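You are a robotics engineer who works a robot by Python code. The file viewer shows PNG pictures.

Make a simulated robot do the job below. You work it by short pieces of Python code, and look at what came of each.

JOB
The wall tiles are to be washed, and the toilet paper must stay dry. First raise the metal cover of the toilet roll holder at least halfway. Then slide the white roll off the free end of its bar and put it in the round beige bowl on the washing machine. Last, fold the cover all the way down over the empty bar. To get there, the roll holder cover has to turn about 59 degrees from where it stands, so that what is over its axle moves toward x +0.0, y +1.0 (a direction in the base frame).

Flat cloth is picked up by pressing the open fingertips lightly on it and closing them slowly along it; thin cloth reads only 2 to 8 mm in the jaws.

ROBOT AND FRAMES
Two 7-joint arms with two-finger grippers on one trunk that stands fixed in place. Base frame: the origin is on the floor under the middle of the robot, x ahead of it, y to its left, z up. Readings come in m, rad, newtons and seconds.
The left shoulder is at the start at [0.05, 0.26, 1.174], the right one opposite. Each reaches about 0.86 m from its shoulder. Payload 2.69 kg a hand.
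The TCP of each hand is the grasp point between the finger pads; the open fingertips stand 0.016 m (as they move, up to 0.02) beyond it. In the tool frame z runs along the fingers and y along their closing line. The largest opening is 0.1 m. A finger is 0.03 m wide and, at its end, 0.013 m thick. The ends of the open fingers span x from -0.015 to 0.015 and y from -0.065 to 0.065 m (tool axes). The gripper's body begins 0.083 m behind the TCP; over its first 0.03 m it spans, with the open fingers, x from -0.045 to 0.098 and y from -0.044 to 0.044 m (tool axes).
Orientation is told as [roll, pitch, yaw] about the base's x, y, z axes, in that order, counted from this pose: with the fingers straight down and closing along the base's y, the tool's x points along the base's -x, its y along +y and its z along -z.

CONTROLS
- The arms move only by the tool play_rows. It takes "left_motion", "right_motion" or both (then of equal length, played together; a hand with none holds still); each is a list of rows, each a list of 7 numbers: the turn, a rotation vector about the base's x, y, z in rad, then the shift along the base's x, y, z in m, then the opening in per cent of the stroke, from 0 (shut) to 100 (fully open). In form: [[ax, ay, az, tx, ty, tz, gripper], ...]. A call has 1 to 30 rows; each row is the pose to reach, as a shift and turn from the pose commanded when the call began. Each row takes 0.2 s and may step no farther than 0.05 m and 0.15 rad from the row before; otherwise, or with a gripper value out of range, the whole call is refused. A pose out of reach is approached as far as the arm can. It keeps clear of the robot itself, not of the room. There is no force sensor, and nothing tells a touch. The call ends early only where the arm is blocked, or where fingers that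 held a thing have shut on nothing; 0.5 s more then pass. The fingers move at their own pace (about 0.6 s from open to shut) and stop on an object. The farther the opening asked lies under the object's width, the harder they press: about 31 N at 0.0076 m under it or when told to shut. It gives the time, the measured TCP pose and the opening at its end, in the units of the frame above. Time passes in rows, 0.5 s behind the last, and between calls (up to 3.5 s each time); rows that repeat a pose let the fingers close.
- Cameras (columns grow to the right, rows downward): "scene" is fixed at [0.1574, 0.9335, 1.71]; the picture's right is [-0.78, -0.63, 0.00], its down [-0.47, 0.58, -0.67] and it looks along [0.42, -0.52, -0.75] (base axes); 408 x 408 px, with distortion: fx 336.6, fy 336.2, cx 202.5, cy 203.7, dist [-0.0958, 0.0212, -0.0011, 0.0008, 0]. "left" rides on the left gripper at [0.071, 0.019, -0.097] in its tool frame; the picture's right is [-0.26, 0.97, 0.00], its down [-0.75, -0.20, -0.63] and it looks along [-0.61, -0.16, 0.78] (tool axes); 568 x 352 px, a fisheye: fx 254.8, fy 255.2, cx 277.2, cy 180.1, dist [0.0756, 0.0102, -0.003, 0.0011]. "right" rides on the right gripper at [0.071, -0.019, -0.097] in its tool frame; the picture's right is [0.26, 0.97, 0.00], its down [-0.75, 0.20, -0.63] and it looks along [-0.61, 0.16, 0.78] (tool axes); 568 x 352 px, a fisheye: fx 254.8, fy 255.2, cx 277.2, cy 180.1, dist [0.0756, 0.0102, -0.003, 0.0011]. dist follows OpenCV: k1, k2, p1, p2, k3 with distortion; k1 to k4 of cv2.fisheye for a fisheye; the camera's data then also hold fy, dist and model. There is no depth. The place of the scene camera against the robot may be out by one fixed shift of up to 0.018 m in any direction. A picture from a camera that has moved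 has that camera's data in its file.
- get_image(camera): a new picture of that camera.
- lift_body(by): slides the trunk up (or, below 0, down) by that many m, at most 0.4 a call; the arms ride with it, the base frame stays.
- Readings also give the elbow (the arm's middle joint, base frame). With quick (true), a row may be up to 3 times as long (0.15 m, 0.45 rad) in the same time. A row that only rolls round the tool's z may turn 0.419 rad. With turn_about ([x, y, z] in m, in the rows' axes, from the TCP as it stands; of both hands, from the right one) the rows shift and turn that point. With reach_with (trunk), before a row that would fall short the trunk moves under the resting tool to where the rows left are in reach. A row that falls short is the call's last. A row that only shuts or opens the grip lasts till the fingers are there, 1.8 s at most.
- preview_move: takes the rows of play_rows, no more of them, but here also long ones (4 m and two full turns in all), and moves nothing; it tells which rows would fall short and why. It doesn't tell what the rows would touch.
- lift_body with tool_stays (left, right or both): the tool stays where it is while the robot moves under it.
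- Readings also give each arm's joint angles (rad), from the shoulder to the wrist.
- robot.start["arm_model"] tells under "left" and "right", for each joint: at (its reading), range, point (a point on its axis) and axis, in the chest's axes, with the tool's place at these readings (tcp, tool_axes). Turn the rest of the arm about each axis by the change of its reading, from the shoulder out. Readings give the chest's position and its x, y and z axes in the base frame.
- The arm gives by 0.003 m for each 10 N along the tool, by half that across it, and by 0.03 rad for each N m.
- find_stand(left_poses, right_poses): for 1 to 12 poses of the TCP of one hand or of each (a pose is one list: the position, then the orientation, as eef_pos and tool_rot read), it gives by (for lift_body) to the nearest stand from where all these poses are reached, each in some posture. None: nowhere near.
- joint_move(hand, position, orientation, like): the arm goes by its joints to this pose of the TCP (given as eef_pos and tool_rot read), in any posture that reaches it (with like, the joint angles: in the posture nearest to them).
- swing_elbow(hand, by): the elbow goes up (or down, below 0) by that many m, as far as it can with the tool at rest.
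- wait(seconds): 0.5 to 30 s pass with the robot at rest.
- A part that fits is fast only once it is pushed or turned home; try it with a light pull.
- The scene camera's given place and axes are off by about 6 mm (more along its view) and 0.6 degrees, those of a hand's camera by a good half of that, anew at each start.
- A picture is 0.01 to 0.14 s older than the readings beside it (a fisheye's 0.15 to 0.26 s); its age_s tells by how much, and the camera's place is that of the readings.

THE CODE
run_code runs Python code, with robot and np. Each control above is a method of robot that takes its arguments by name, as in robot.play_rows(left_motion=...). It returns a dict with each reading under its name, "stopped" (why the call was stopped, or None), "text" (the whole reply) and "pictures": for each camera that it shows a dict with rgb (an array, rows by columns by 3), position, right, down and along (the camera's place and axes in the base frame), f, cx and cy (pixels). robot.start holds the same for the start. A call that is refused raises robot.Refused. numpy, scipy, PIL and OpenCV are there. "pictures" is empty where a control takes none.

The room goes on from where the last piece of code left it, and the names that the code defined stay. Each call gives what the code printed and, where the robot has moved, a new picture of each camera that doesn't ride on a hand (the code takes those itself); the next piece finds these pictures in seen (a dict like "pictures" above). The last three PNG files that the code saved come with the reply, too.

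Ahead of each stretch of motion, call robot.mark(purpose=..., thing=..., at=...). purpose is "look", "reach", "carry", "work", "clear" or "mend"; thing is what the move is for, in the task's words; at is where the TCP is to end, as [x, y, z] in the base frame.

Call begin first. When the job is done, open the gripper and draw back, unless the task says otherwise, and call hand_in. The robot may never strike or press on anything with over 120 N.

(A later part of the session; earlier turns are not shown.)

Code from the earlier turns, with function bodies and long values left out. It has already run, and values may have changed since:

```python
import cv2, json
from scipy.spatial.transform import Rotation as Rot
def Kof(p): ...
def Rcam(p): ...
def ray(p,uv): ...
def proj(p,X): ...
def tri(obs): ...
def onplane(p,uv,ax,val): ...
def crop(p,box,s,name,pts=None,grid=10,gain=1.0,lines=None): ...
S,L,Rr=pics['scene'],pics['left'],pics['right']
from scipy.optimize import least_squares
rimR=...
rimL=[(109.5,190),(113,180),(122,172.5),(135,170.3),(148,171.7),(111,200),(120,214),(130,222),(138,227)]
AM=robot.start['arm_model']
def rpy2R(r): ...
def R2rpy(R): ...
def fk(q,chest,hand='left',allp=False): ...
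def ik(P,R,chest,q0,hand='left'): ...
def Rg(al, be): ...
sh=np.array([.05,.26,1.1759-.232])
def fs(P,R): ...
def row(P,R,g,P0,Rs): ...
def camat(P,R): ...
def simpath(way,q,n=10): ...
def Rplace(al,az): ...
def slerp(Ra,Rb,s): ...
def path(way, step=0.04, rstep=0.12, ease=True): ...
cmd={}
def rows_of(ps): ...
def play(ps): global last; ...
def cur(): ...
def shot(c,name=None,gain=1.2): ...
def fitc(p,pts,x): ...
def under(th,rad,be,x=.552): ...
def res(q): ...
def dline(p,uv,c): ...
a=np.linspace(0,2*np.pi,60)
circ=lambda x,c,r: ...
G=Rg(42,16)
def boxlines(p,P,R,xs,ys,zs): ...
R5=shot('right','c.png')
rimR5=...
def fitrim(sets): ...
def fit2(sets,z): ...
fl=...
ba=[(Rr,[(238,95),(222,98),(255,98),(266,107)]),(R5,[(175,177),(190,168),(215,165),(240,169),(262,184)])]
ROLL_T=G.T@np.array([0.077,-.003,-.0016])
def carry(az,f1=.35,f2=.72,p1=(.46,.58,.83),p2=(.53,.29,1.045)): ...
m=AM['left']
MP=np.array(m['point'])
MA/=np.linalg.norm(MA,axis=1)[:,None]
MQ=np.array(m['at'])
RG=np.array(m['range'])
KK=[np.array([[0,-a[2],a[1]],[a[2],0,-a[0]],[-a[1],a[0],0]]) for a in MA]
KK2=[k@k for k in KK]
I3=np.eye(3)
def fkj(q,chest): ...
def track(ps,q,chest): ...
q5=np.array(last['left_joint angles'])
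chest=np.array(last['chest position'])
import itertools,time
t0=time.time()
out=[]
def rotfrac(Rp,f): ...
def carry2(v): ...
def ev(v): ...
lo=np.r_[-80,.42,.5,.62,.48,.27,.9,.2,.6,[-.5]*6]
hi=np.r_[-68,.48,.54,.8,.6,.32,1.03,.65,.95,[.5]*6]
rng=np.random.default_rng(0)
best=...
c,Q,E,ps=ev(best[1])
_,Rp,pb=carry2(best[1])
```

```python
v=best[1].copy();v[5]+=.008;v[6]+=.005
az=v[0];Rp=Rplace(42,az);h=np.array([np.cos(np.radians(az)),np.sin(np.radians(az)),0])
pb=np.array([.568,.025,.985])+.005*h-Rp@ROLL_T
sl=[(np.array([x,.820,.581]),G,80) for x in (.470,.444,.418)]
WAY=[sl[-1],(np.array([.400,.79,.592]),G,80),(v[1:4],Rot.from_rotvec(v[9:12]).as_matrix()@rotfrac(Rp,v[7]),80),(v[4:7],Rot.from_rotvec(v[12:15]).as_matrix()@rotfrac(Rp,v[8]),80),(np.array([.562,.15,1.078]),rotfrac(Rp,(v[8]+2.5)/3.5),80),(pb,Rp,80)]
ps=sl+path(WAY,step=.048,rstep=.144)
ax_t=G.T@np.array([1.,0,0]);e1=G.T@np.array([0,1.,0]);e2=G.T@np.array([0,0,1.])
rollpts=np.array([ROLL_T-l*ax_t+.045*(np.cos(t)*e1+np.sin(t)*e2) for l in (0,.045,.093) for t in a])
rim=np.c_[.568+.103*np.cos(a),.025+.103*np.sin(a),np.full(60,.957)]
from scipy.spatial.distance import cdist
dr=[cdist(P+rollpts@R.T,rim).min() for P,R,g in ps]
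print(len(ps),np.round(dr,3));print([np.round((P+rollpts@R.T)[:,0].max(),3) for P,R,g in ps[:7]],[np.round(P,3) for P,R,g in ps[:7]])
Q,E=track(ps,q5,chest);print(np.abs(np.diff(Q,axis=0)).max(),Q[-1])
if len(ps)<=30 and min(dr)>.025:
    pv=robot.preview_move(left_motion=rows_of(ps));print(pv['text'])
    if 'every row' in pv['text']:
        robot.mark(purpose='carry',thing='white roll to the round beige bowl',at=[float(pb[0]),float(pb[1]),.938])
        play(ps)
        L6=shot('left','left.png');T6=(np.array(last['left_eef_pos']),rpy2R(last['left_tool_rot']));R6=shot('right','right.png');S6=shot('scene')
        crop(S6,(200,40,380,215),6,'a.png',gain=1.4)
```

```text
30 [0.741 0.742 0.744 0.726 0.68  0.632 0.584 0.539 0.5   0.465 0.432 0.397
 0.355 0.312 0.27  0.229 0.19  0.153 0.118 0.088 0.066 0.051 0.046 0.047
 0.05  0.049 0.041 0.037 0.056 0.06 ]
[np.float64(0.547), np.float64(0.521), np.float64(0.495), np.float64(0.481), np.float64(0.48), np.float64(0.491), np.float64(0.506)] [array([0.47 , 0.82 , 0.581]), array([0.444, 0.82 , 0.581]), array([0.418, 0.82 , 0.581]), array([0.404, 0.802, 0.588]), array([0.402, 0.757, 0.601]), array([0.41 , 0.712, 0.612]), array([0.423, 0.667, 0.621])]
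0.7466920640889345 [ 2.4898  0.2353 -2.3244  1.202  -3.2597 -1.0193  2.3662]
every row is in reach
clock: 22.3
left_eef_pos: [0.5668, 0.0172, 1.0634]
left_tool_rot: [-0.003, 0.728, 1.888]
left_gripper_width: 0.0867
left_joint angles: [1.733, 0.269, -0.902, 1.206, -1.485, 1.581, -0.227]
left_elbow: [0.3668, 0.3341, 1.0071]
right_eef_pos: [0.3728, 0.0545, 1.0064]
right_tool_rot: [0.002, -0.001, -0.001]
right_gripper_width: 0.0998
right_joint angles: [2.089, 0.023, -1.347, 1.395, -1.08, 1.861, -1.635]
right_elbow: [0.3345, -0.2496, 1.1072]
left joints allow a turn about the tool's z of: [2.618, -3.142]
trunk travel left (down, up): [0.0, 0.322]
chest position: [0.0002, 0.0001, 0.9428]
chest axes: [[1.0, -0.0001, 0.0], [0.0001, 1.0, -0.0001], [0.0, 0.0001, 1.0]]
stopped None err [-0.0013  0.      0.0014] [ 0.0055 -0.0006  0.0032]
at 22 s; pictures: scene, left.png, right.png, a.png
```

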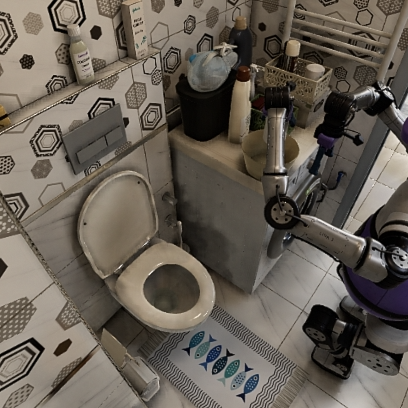

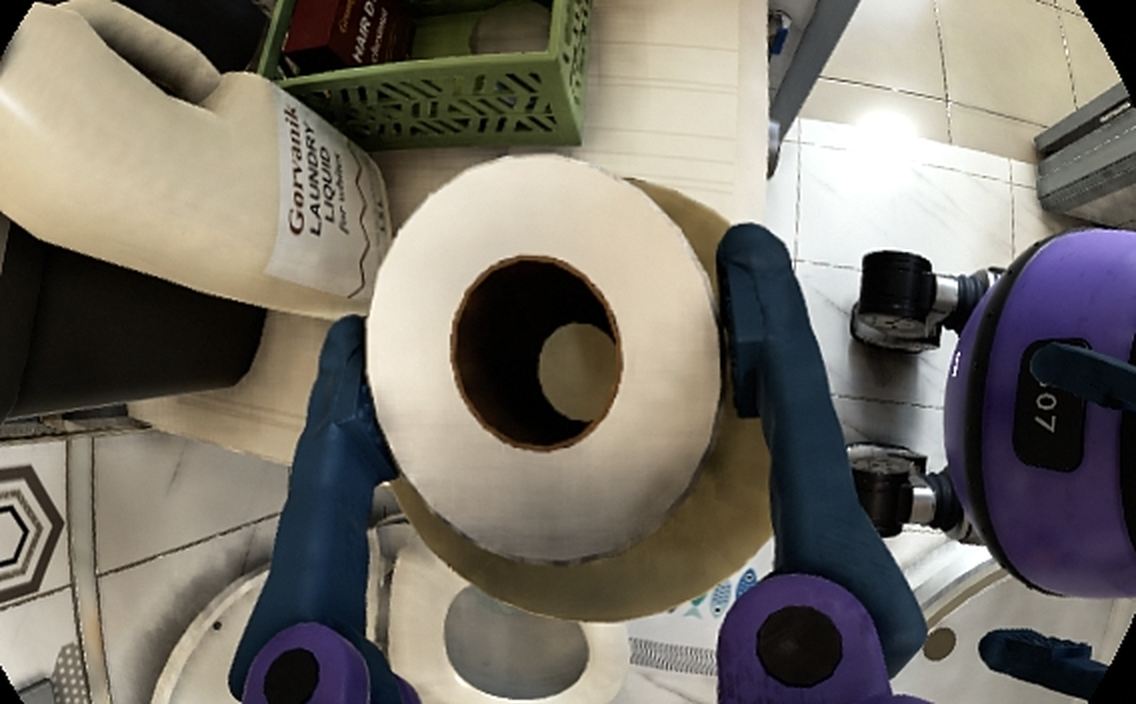

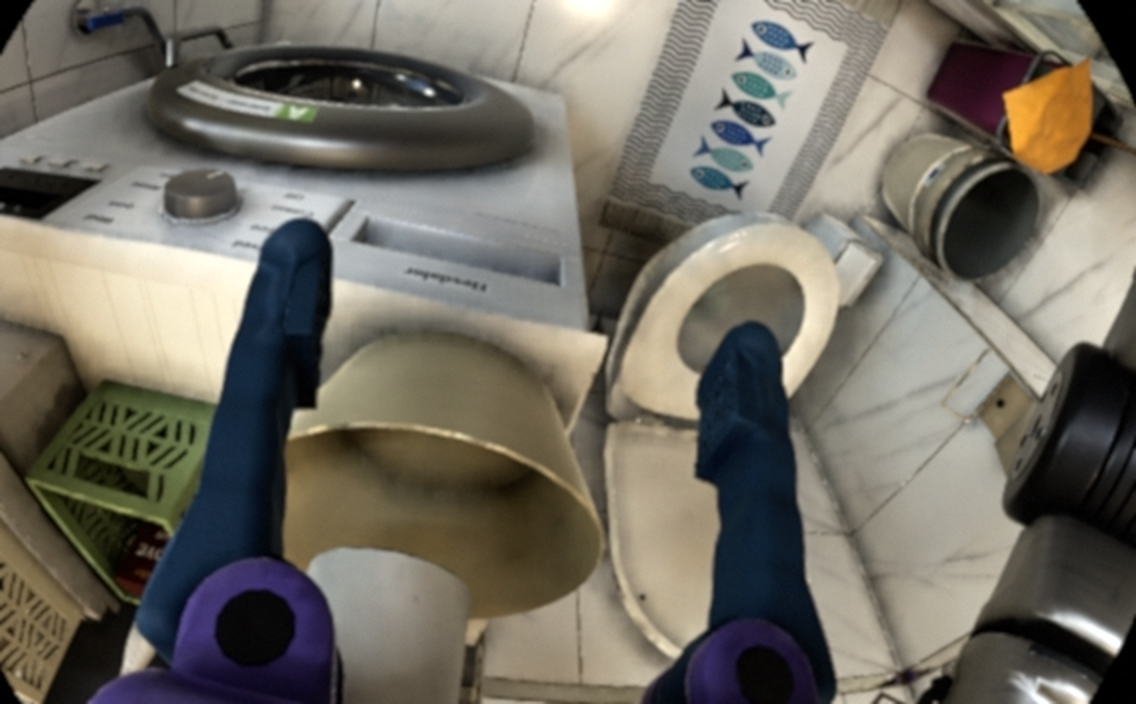

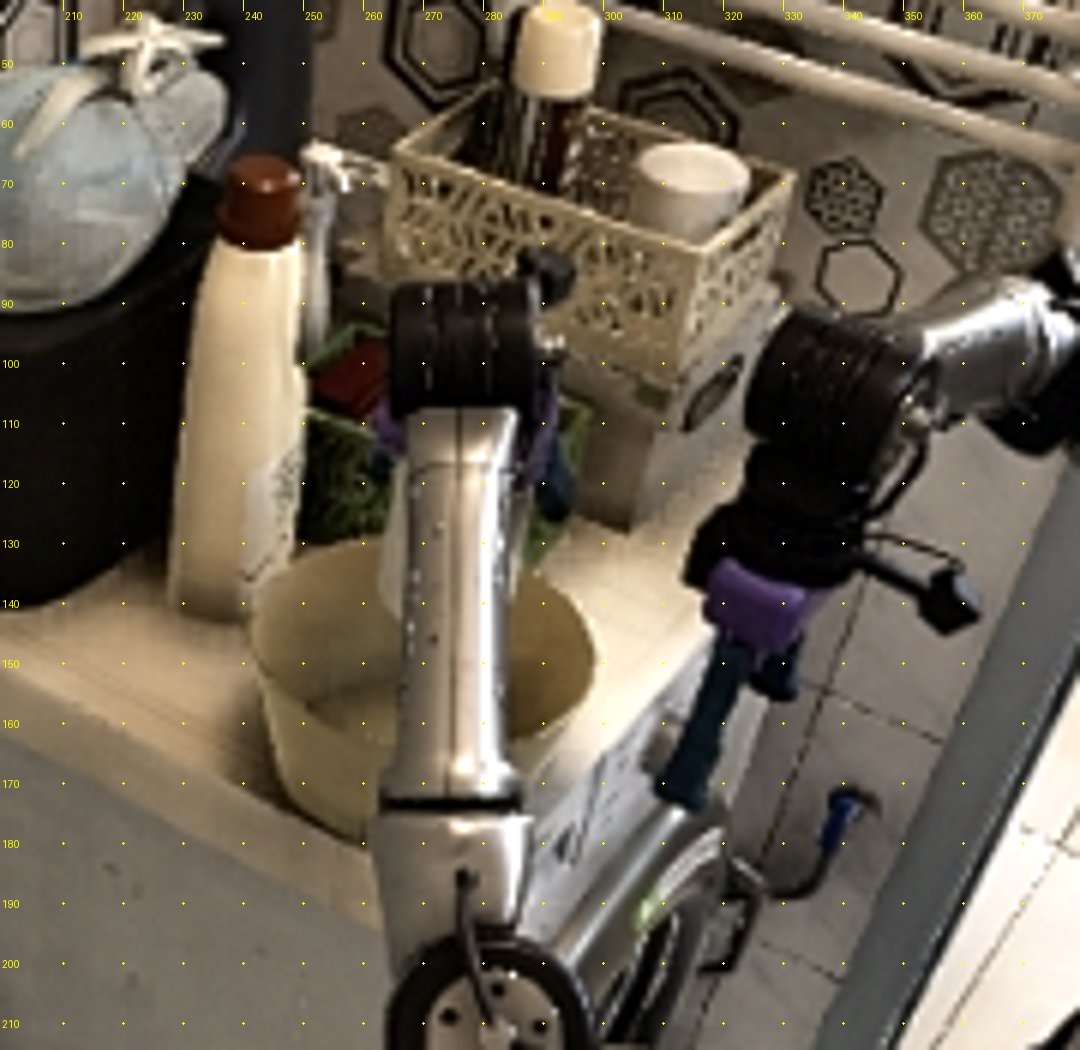

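```python
P,R=T6
bot=P+rollpts[:60]@R.T;print(bot.mean(0))
flo=np.c_[.568+.074*np.cos(a),.0246+.074*np.sin(a),np.full(60,.863)]
crop(R6,(110,140,330,352),5,'a.png',gain=1.3,grid=20,lines=[proj(R6,bot),proj(R6,rim),proj(R6,flo)])
crop(L6,(130,40,450,340),3,'b.png',gain=1.1,grid=20,lines=[proj(L6,rim)])
rimL6=[(200,249),(220,277),(250,299),(285,310),(320,308),(355,291),(380,268),(320,90),(345,98),(360,109)]
print(fitrim([(Rr,rimR),(R5,rimR5),(L,rimL),(L6,rimL6)]),fit2([(L6,rimL6)],.957))
print(tri([(L6,(290,72)),(R5,(108,202))]))
```

```text
[0.5684 0.0199 0.9864]
(array([0.5698, 0.0287, 0.9568, 0.1038]), np.float64(0.00984091625542291)) (array([0.5724, 0.0372, 0.1035]), np.float64(0.0011))
(array([ 0.6033, -0.1413,  0.8544]), [array([ 2.4, -7.6]), array([7.2, 0.8])])
at 22 s; pictures: a.png, b.png
```

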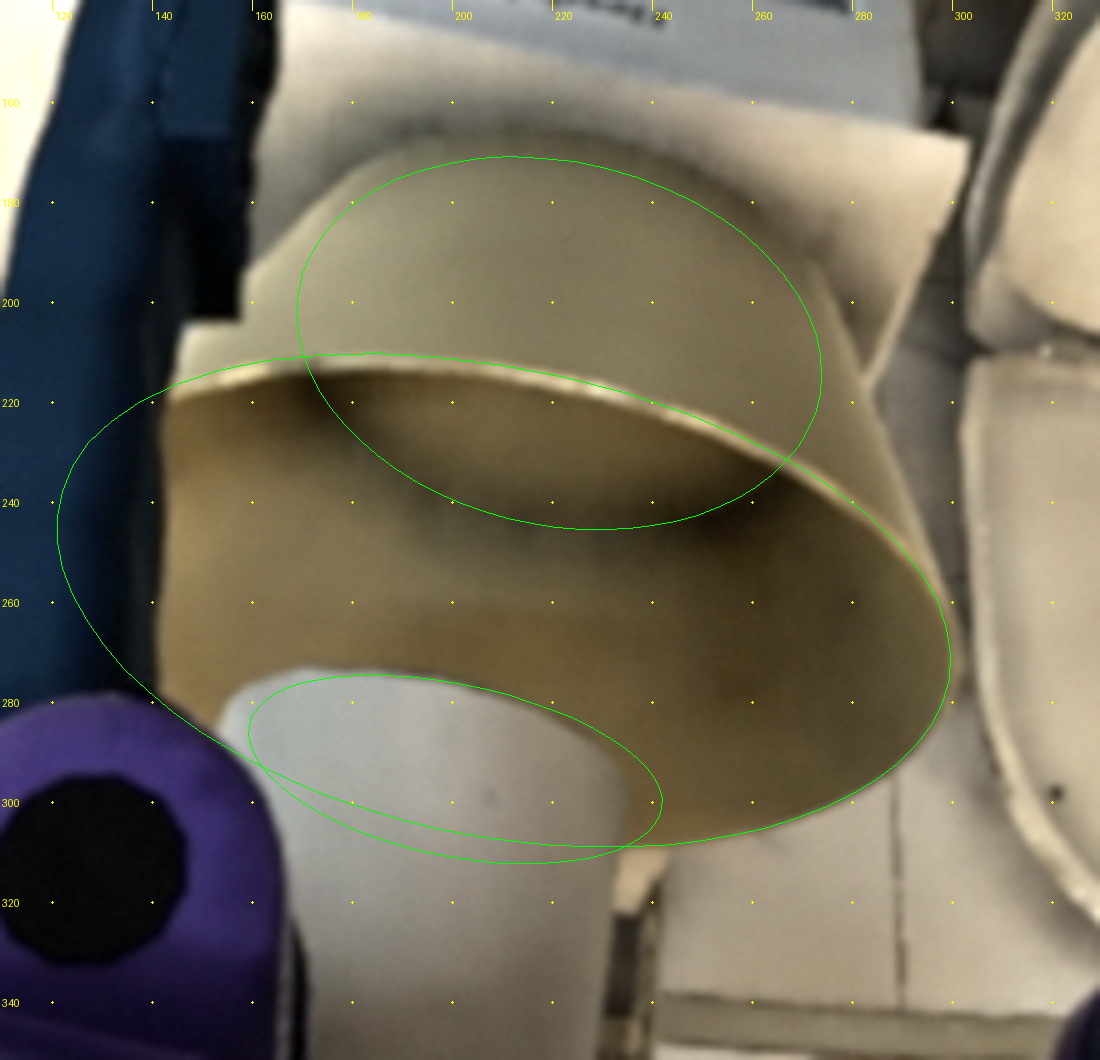

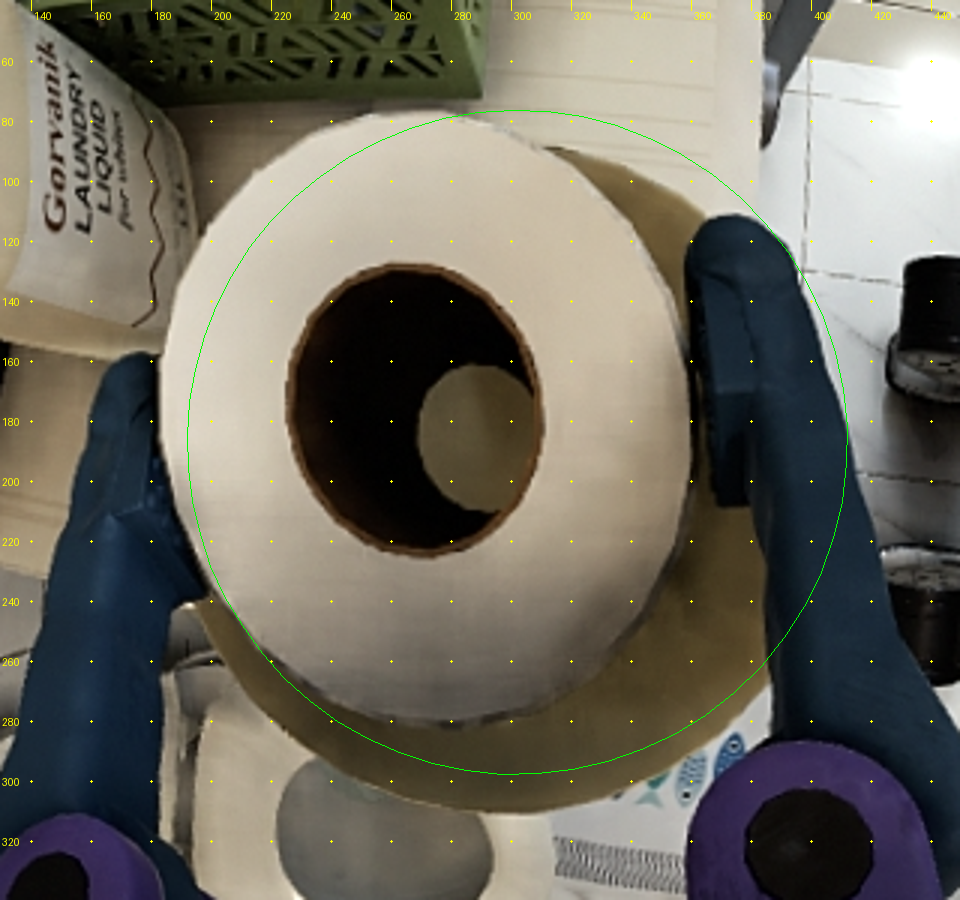

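```python
PP=np.array([pb[0]+.002,pb[1]+.007,.938])
ps=[(pb+(PP-pb)*s,Rp,80) for s in (.16,.42,.66,.84,.95,1.)]
robot.mark(purpose='carry',thing='white roll into the round beige bowl',at=[float(x) for x in PP])
play(ps)
L7=shot('left','left.png');T7=(np.array(last['left_eef_pos']),rpy2R(last['left_tool_rot']));R7=shot('right','right.png')
crop(L7,(130,30,430,290),4,'a.png',gain=1.3,grid=20,pts=[(226,172),(310,175),(265,126),(272,225),(183.5,165),(361,190),(267,77),(280,280),(269,184),(289,161),(291,210)])
```

```text
clock: 23.8
left_eef_pos: [0.5694, 0.025, 0.942]
left_tool_rot: [-0.003, 0.738, 1.883]
left_gripper_width: 0.0862
left_joint angles: [1.482, 0.396, -0.958, 1.459, -1.56, 1.415, -0.23]
left_elbow: [0.3612, 0.3698, 0.9236]
right_eef_pos: [0.3724, 0.0546, 1.0067]
right_tool_rot: [0.002, -0.002, -0.001]
right_gripper_width: 0.0998
right_joint angles: [2.089, 0.023, -1.347, 1.395, -1.08, 1.861, -1.635]
right_elbow: [0.3345, -0.2496, 1.1072]
left joints allow a turn about the tool's z of: [2.618, -3.142]
trunk travel left (down, up): [0.0, 0.322]
chest position: [-0.0001, 0.0002, 0.943]
chest axes: [[1.0, 0.0, 0.0005], [0.0, 1.0, -0.0001], [-0.0005, 0.0001, 1.0]]
stopped None err [-0.0007  0.0008  0.004 ] [-0.004  -0.0036 -0.0018]
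at 24 s; pictures: scene, left.png, right.png, a.png
```

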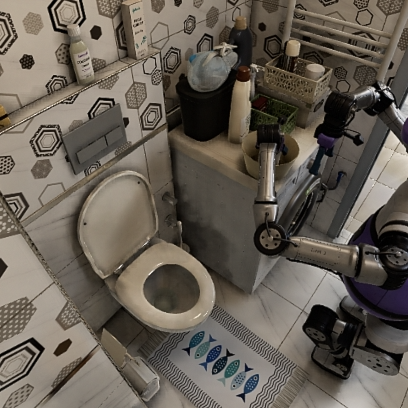

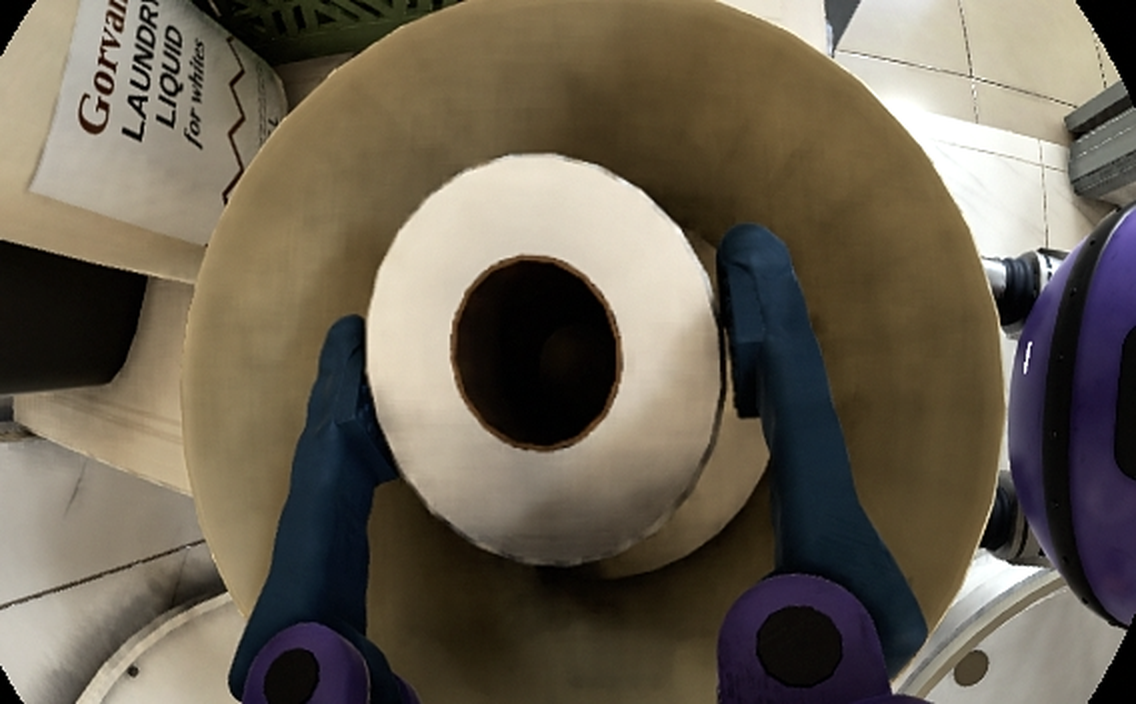

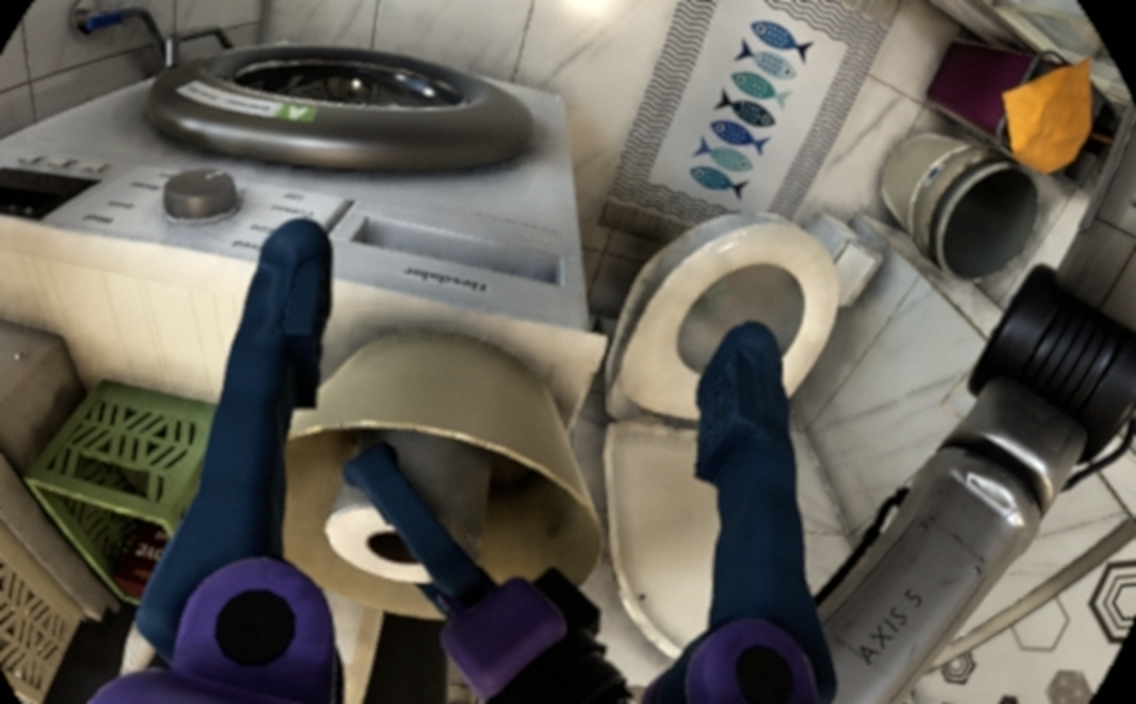

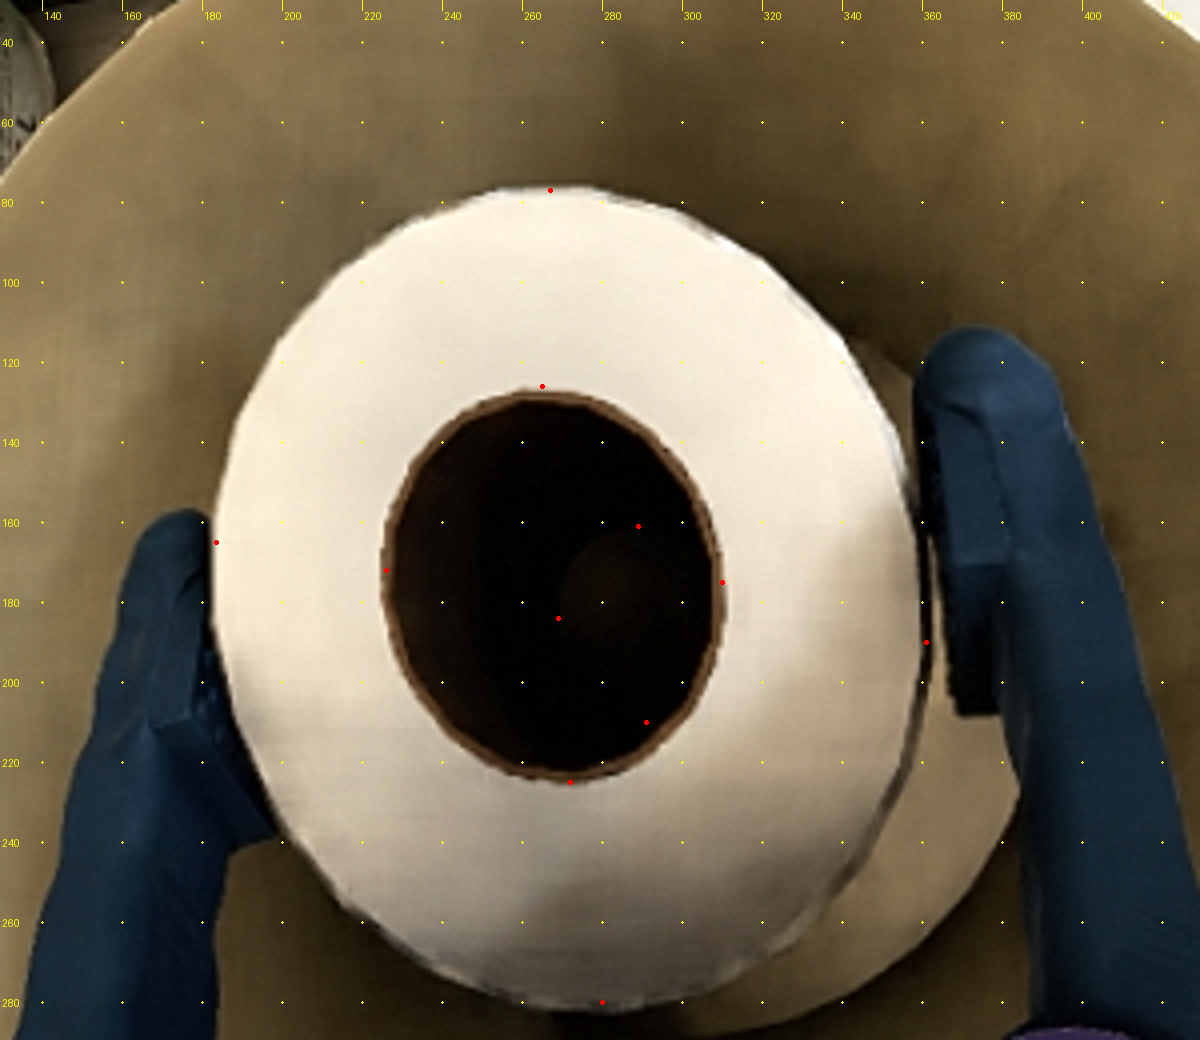

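```python
back=-Rp[:,2]*.6+np.array([0,0,.4]);back/=np.linalg.norm(back)
ps=[(PP,Rp,100)]+[(PP+back*d,Rp,100) for d in (.012,.04,.075,.10)]
robot.mark(purpose='clear',thing='white roll',at=[float(x) for x in ps[-1][0]])
play(ps)
L8=shot('left','left.png');R8=shot('right','right.png')
q8=np.array(last['left_joint angles'])
def ret(v,Rf):
    Ra=cmd['R']
    way=[cur(),(v[0:3],Rot.from_rotvec(v[8:11]).as_matrix()@slerp(Ra,Rf,v[6]),70),(v[3:6],Rot.from_rotvec(v[11:14]).as_matrix()@slerp(Ra,Rf,v[7]),0),(np.array([.55,.805,.805]),Rf,0)]
    return path(way,step=.047,rstep=.14)
def ev2(v,Rf):
    ps=ret(v,Rf);Q,E=track(ps,q8,chest);mar=np.minimum(Q-RG[:,0],RG[:,1]-Q).min();dq=np.diff(Q,axis=0)
    return np.linalg.norm(dq,axis=1).sum()+8*np.abs(dq).max()+10*max(0,.3-mar)+.15*len(ps),Q,E,ps
v0=np.r_[.57,.3,1.0,.57,.58,.89,.33,.7,np.zeros(6)]
for n,Rf in [('g55',Rg(55,55)),('g60_50',Rg(60,50)),('p50',Rplace(50,45)),('p55',Rplace(55,40))]:
    c,Q,E,pp=ev2(v0,Rf);print(n,c,len(pp),np.abs(np.diff(Q,axis=0)).max(),Q[-1],np.linalg.norm(np.array([.55,.842,.757])-.205*Rf[:,2]-sh))
```

```text
clock: 25.5
left_eef_pos: [0.5563, 0.0661, 1.0289]
left_tool_rot: [0.0, 0.731, 1.885]
left_gripper_width: 0.0996
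left_joint angles: [1.637, 0.424, -0.887, 1.381, -1.449, 1.574, -0.232]
left_elbow: [0.3538, 0.3814, 0.975]
right_eef_pos: [0.3728, 0.0546, 1.0064]
right_tool_rot: [0.002, -0.001, -0.001]
right_gripper_width: 0.0998
right_joint angles: [2.089, 0.023, -1.347, 1.395, -1.08, 1.861, -1.637]
right_elbow: [0.3345, -0.2496, 1.1072]
left joints allow a turn about the tool's z of: [2.618, -3.142]
trunk travel left (down, up): [0.0, 0.322]
chest position: [0.0003, 0.0001, 0.9428]
chest axes: [[1.0, 0.0, -0.0001], [0.0, 1.0, 0.0], [0.0001, 0.0, 1.0]]
stopped None err [-0.0004  0.0012  0.0006] [ 0.0019  0.0006 -0.0018]
g55 17.438446411758164 20 0.1980863737054006 [ 1.415   1.3552 -1.3578  1.0032 -1.9648  0.8248 -3.5695] 0.6201321497718189
g60_50 16.317276156741382 20 0.20357226508613846 [ 1.4798  1.3297 -1.4496  1.0268 -2.1211  0.8858 -3.4572] 0.6160447807605826
p50 5.9136016066958135 18 0.12278822744831364 [ 1.1139  1.3243 -0.9555  1.0505 -2.2078  0.9014  0.6123] 0.6132915106005806
p55 5.932280060112399 18 0.1157171320668216 [ 1.0301  1.3843 -0.9479  1.1099 -2.1752  0.7447  0.5968] 0.6061732017993468
at 26 s; pictures: scene, left.png, right.png
```

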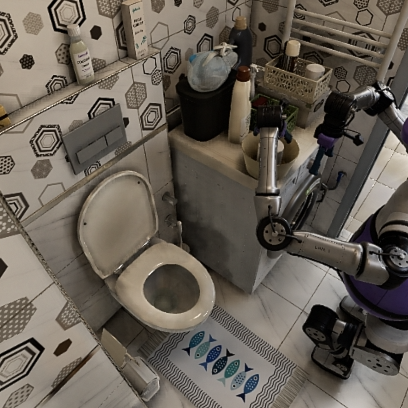

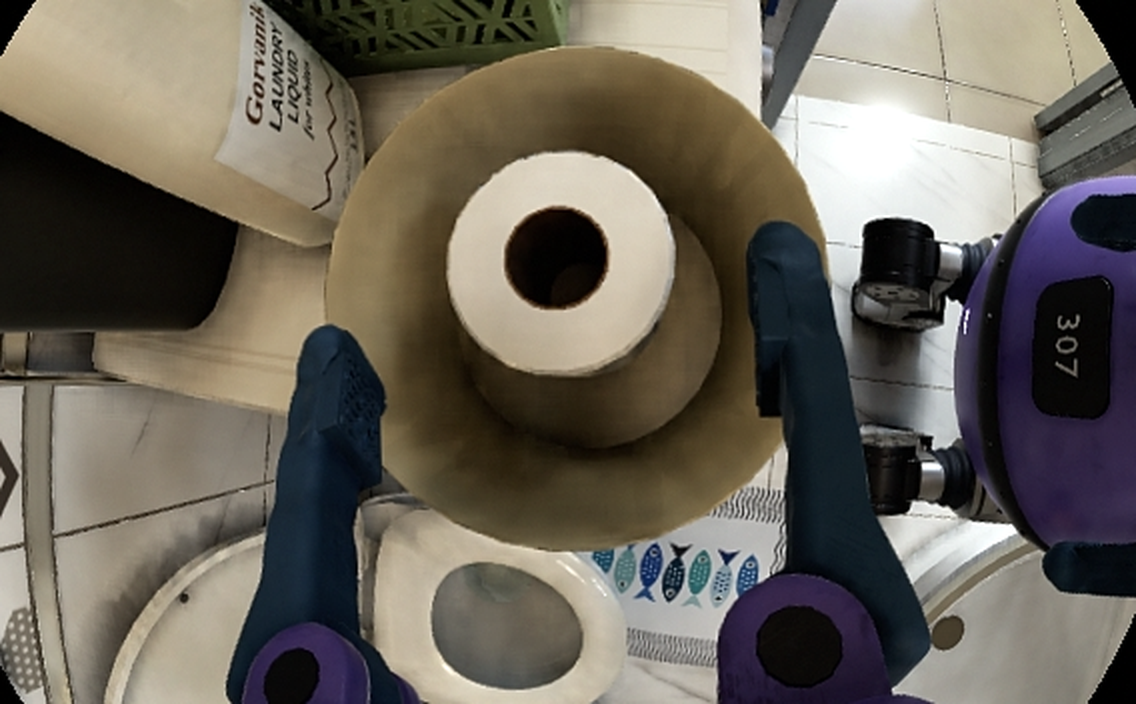

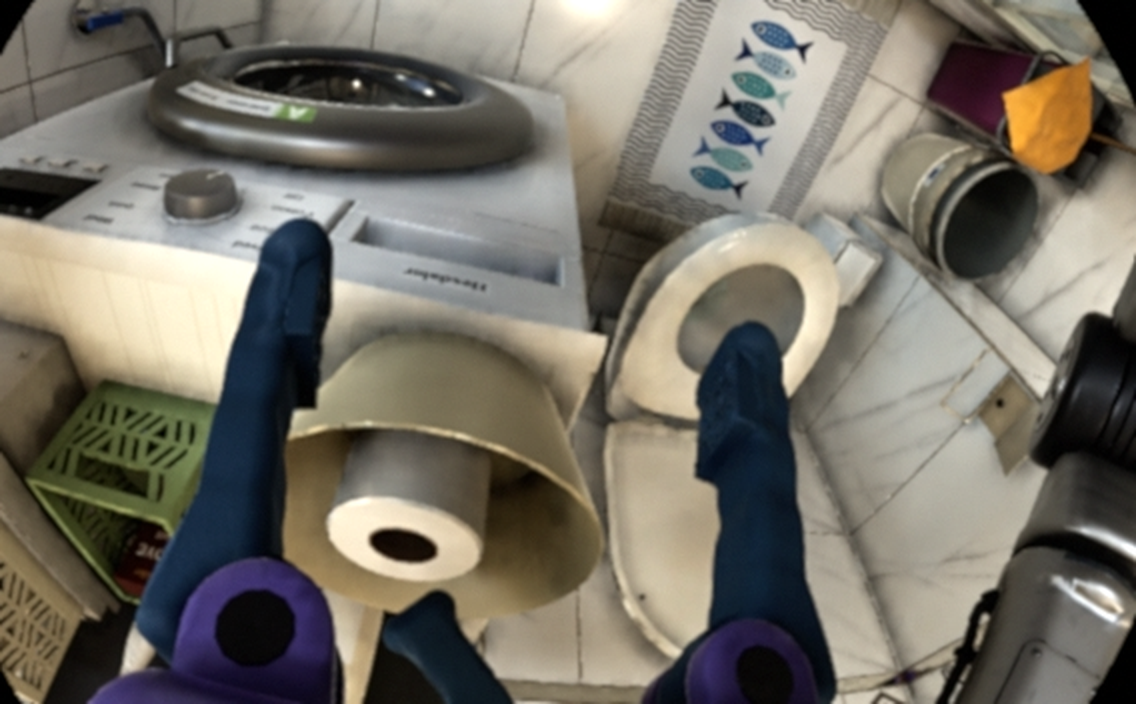

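```python
Rf=Rplace(50,45);PF=np.array([.55,.818,.795]);Ra=cmd['R']
ps=path([cur(),(np.array([.565,.3,1.0]),slerp(Ra,Rf,.33),65),(np.array([.565,.58,.895]),slerp(Ra,Rf,.7),0),(PF,Rf,0)],step=.047,rstep=.14)
pv=robot.preview_move(left_motion=rows_of(ps+[(np.array([.552,.838,.76]),Rf,0),(np.array([.552,.8,.72]),Rf,0),(np.array([.552,.8,.68]),Rf,0)]));print(len(ps),pv['text'])
if 'every row' in pv['text']:
    robot.mark(purpose='reach',thing='metal cover of the toilet roll holder',at=[float(x) for x in PF])
    play(ps)
    L9=shot('left','left.png');R9=shot('right');crop(R9,(455,160,555,255),10,'a.png',gain=1.3)
    cov=lambda th:np.array([[x,.869-r*np.cos(np.radians(th)),.672+r*np.sin(np.radians(th))] for x,r in [(.518,0),(.518,.088),(.622,.088),(.622,0)]])
    crop(L9,(130,60,450,300),4,'b.png',gain=1.3,grid=20,lines=[proj(L9,cov(61))])
```

```text
19 every row is in reach
clock: 29.7
left_eef_pos: [0.5501, 0.8177, 0.796]
left_tool_rot: [-0.002, 0.873, -2.359]
left_gripper_width: 0.0002
left_joint angles: [1.066, 1.292, -0.878, 0.981, -2.211, 0.878, 0.548]
left_elbow: [0.1501, 0.5745, 0.9011]
right_eef_pos: [0.3728, 0.0545, 1.0065]
right_tool_rot: [0.002, -0.001, -0.001]
right_gripper_width: 0.0998
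right_joint angles: [2.089, 0.023, -1.347, 1.395, -1.08, 1.861, -1.635]
right_elbow: [0.3345, -0.2496, 1.1072]
left joints allow a turn about the tool's z of: [3.491, -2.793]
trunk travel left (down, up): [0.0, 0.322]
chest position: [0.0002, 0.0001, 0.9428]
chest axes: [[1.0, 0.0, 0.0], [0.0, 1.0, 0.0], [0.0, 0.0, 1.0]]
stopped None err [ 0.0001 -0.0003  0.001 ] [ 0.0011  0.0007 -0.0013]
at 30 s; pictures: scene, left.png, a.png, b.png
```

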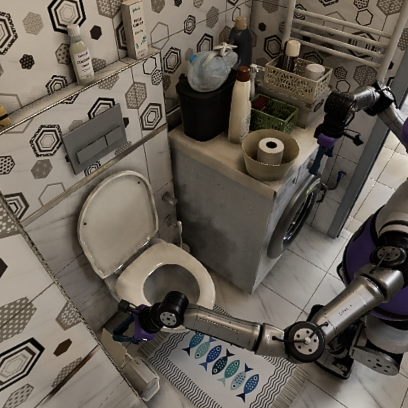

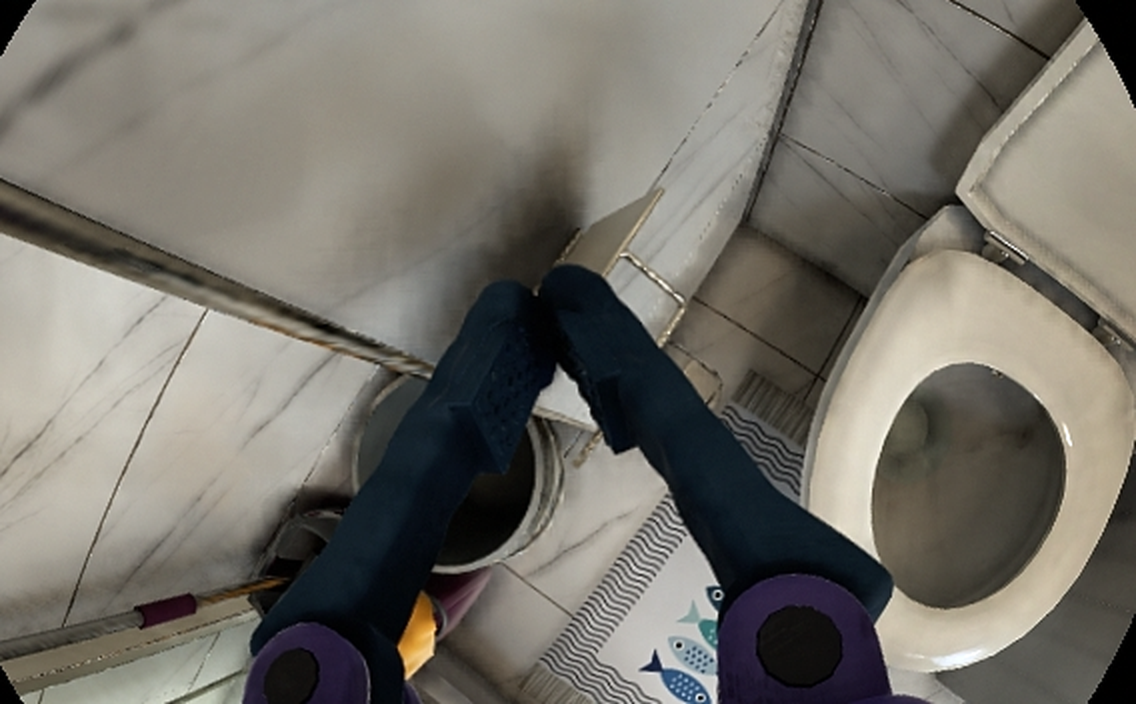

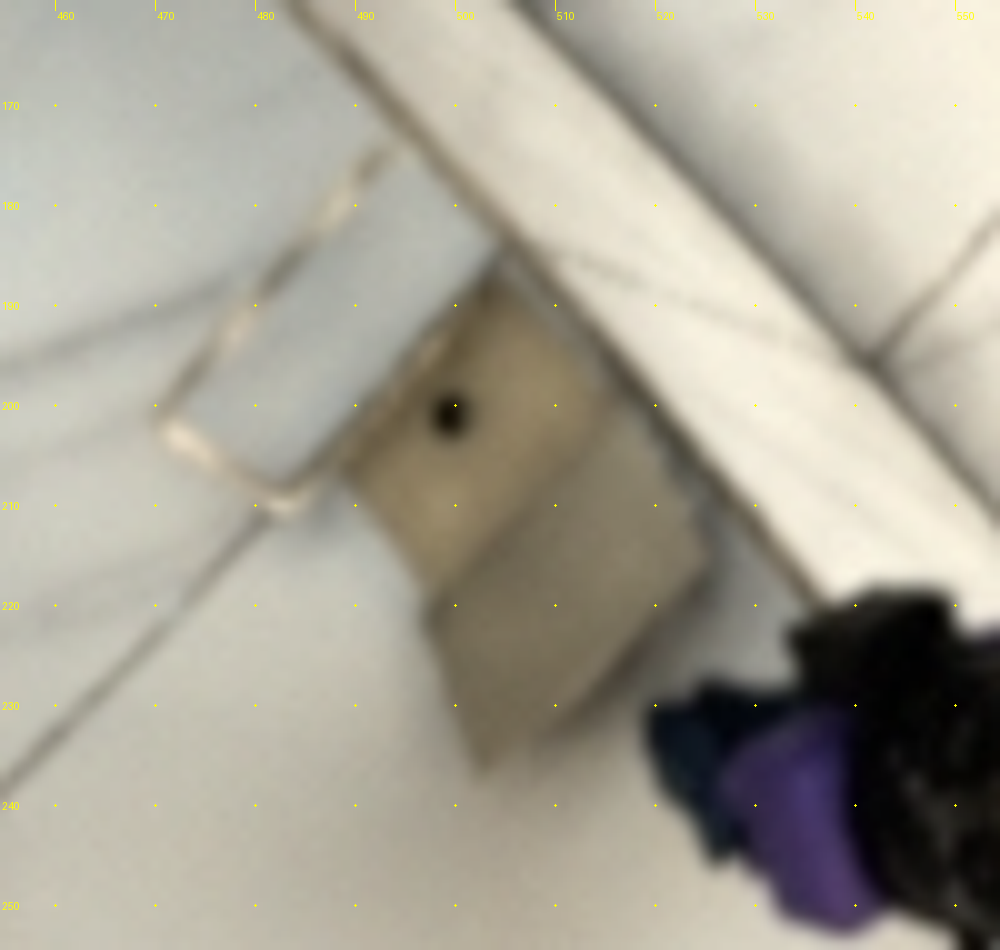

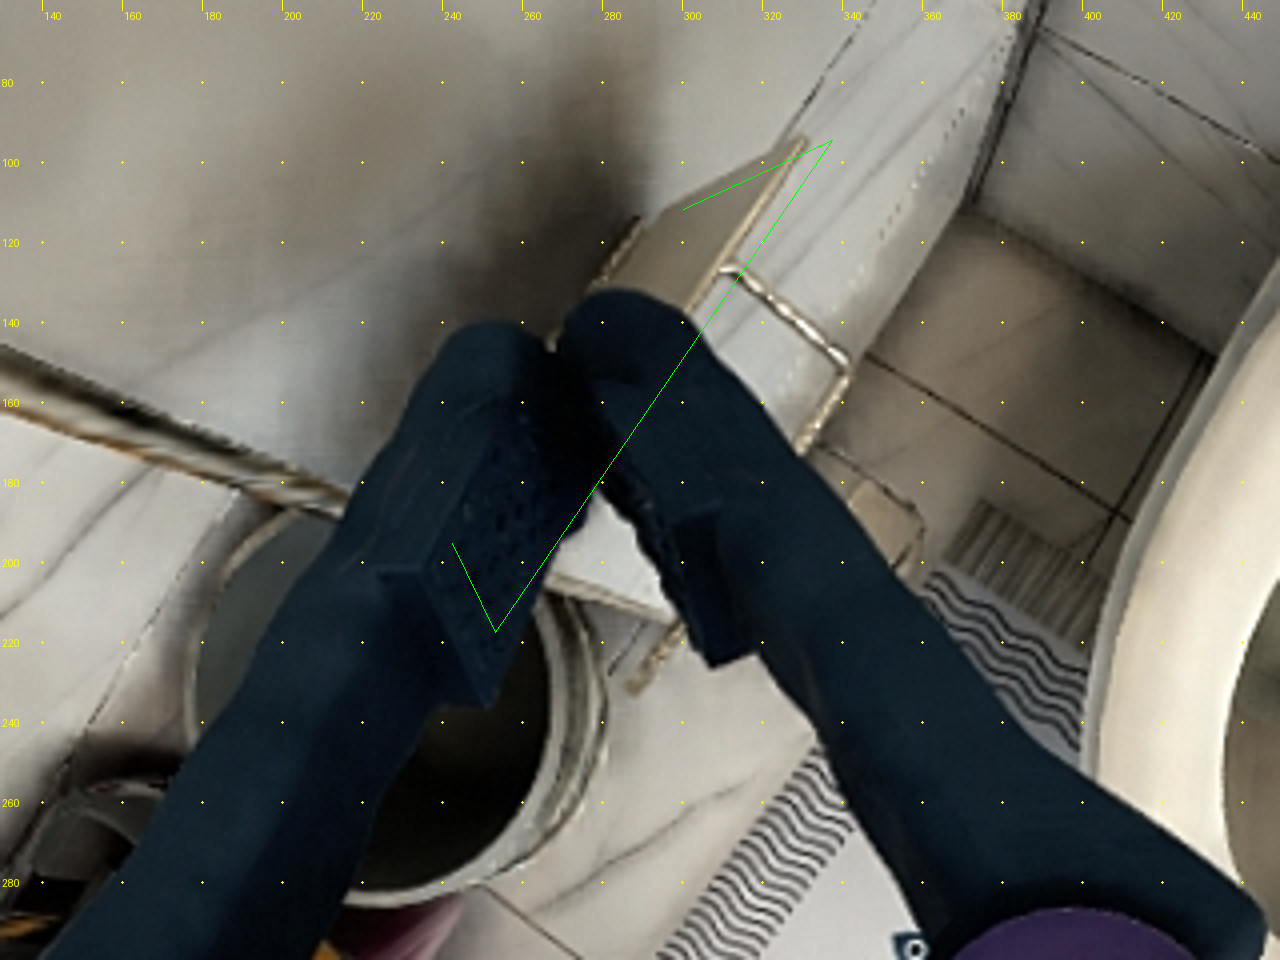

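```python
H2=np.array([.871,.672])
def over(th,rad=.072,x=.553):
    t=np.radians(th);e=np.array([-np.cos(t),np.sin(t)]);n=np.array([np.sin(t),np.cos(t)])
    return np.r_[x,H2+rad*e+.0015*n+[.003,.021]]
ps=[(np.array([.552,.830,.783]),Rf,0),(np.array([.553,.840,.766]),Rf,0)]+[(over(th),Rf,0) for th in (60,50,39,27,15,5,-3,-8,-10)]
print(np.array([p[0] for p in ps]))
robot.mark(purpose='work',thing='metal cover of the toilet roll holder',at=[float(x) for x in ps[-1][0]])
play(ps)
L10=shot('left','left.png');R10=shot('right');crop(R10,(455,160,555,255),10,'a.png',gain=1.3)
crop(L10,(130,30,450,270),4,'b.png',gain=1.3,grid=20,lines=[proj(L10,cov(-9.4))])
```

```text
[[0.552  0.83   0.783 ]
 [0.553  0.84   0.766 ]
 [0.553  0.8393 0.7561]
 [0.553  0.8289 0.7491]
 [0.553  0.819  0.7395]
 [0.553  0.8105 0.727 ]
 [0.553  0.8048 0.7131]
 [0.553  0.8024 0.7008]
 [0.553  0.802  0.6907]
 [0.553  0.8025 0.6845]
 [0.553  0.8028 0.682 ]]
clock: 32.4
left_eef_pos: [0.5514, 0.8024, 0.6831]
left_tool_rot: [-0.004, 0.876, -2.363]
left_gripper_width: 0.0002
left_joint angles: [0.88, 1.239, -0.976, 0.951, -2.276, 0.651, 0.768]
left_elbow: [0.1538, 0.568, 0.8732]
right_eef_pos: [0.3728, 0.0545, 1.0064]
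right_tool_rot: [0.002, -0.001, -0.001]
right_gripper_width: 0.0998
right_joint angles: [2.089, 0.023, -1.347, 1.395, -1.08, 1.861, -1.635]
right_elbow: [0.3345, -0.2496, 1.1072]
left joints allow a turn about the tool's z of: [3.84, -2.793]
trunk travel left (down, up): [0.0, 0.322]
chest position: [0.0002, 0.0001, 0.9428]
chest axes: [[1.0, 0.0, 0.0], [0.0, 1.0, 0.0], [0.0, 0.0, 1.0]]
stopped None err [-0.0016 -0.0004  0.0011] [ 0.0042 -0.0006 -0.0037]
at 32 s; pictures: scene, left.png, a.png, b.png
```

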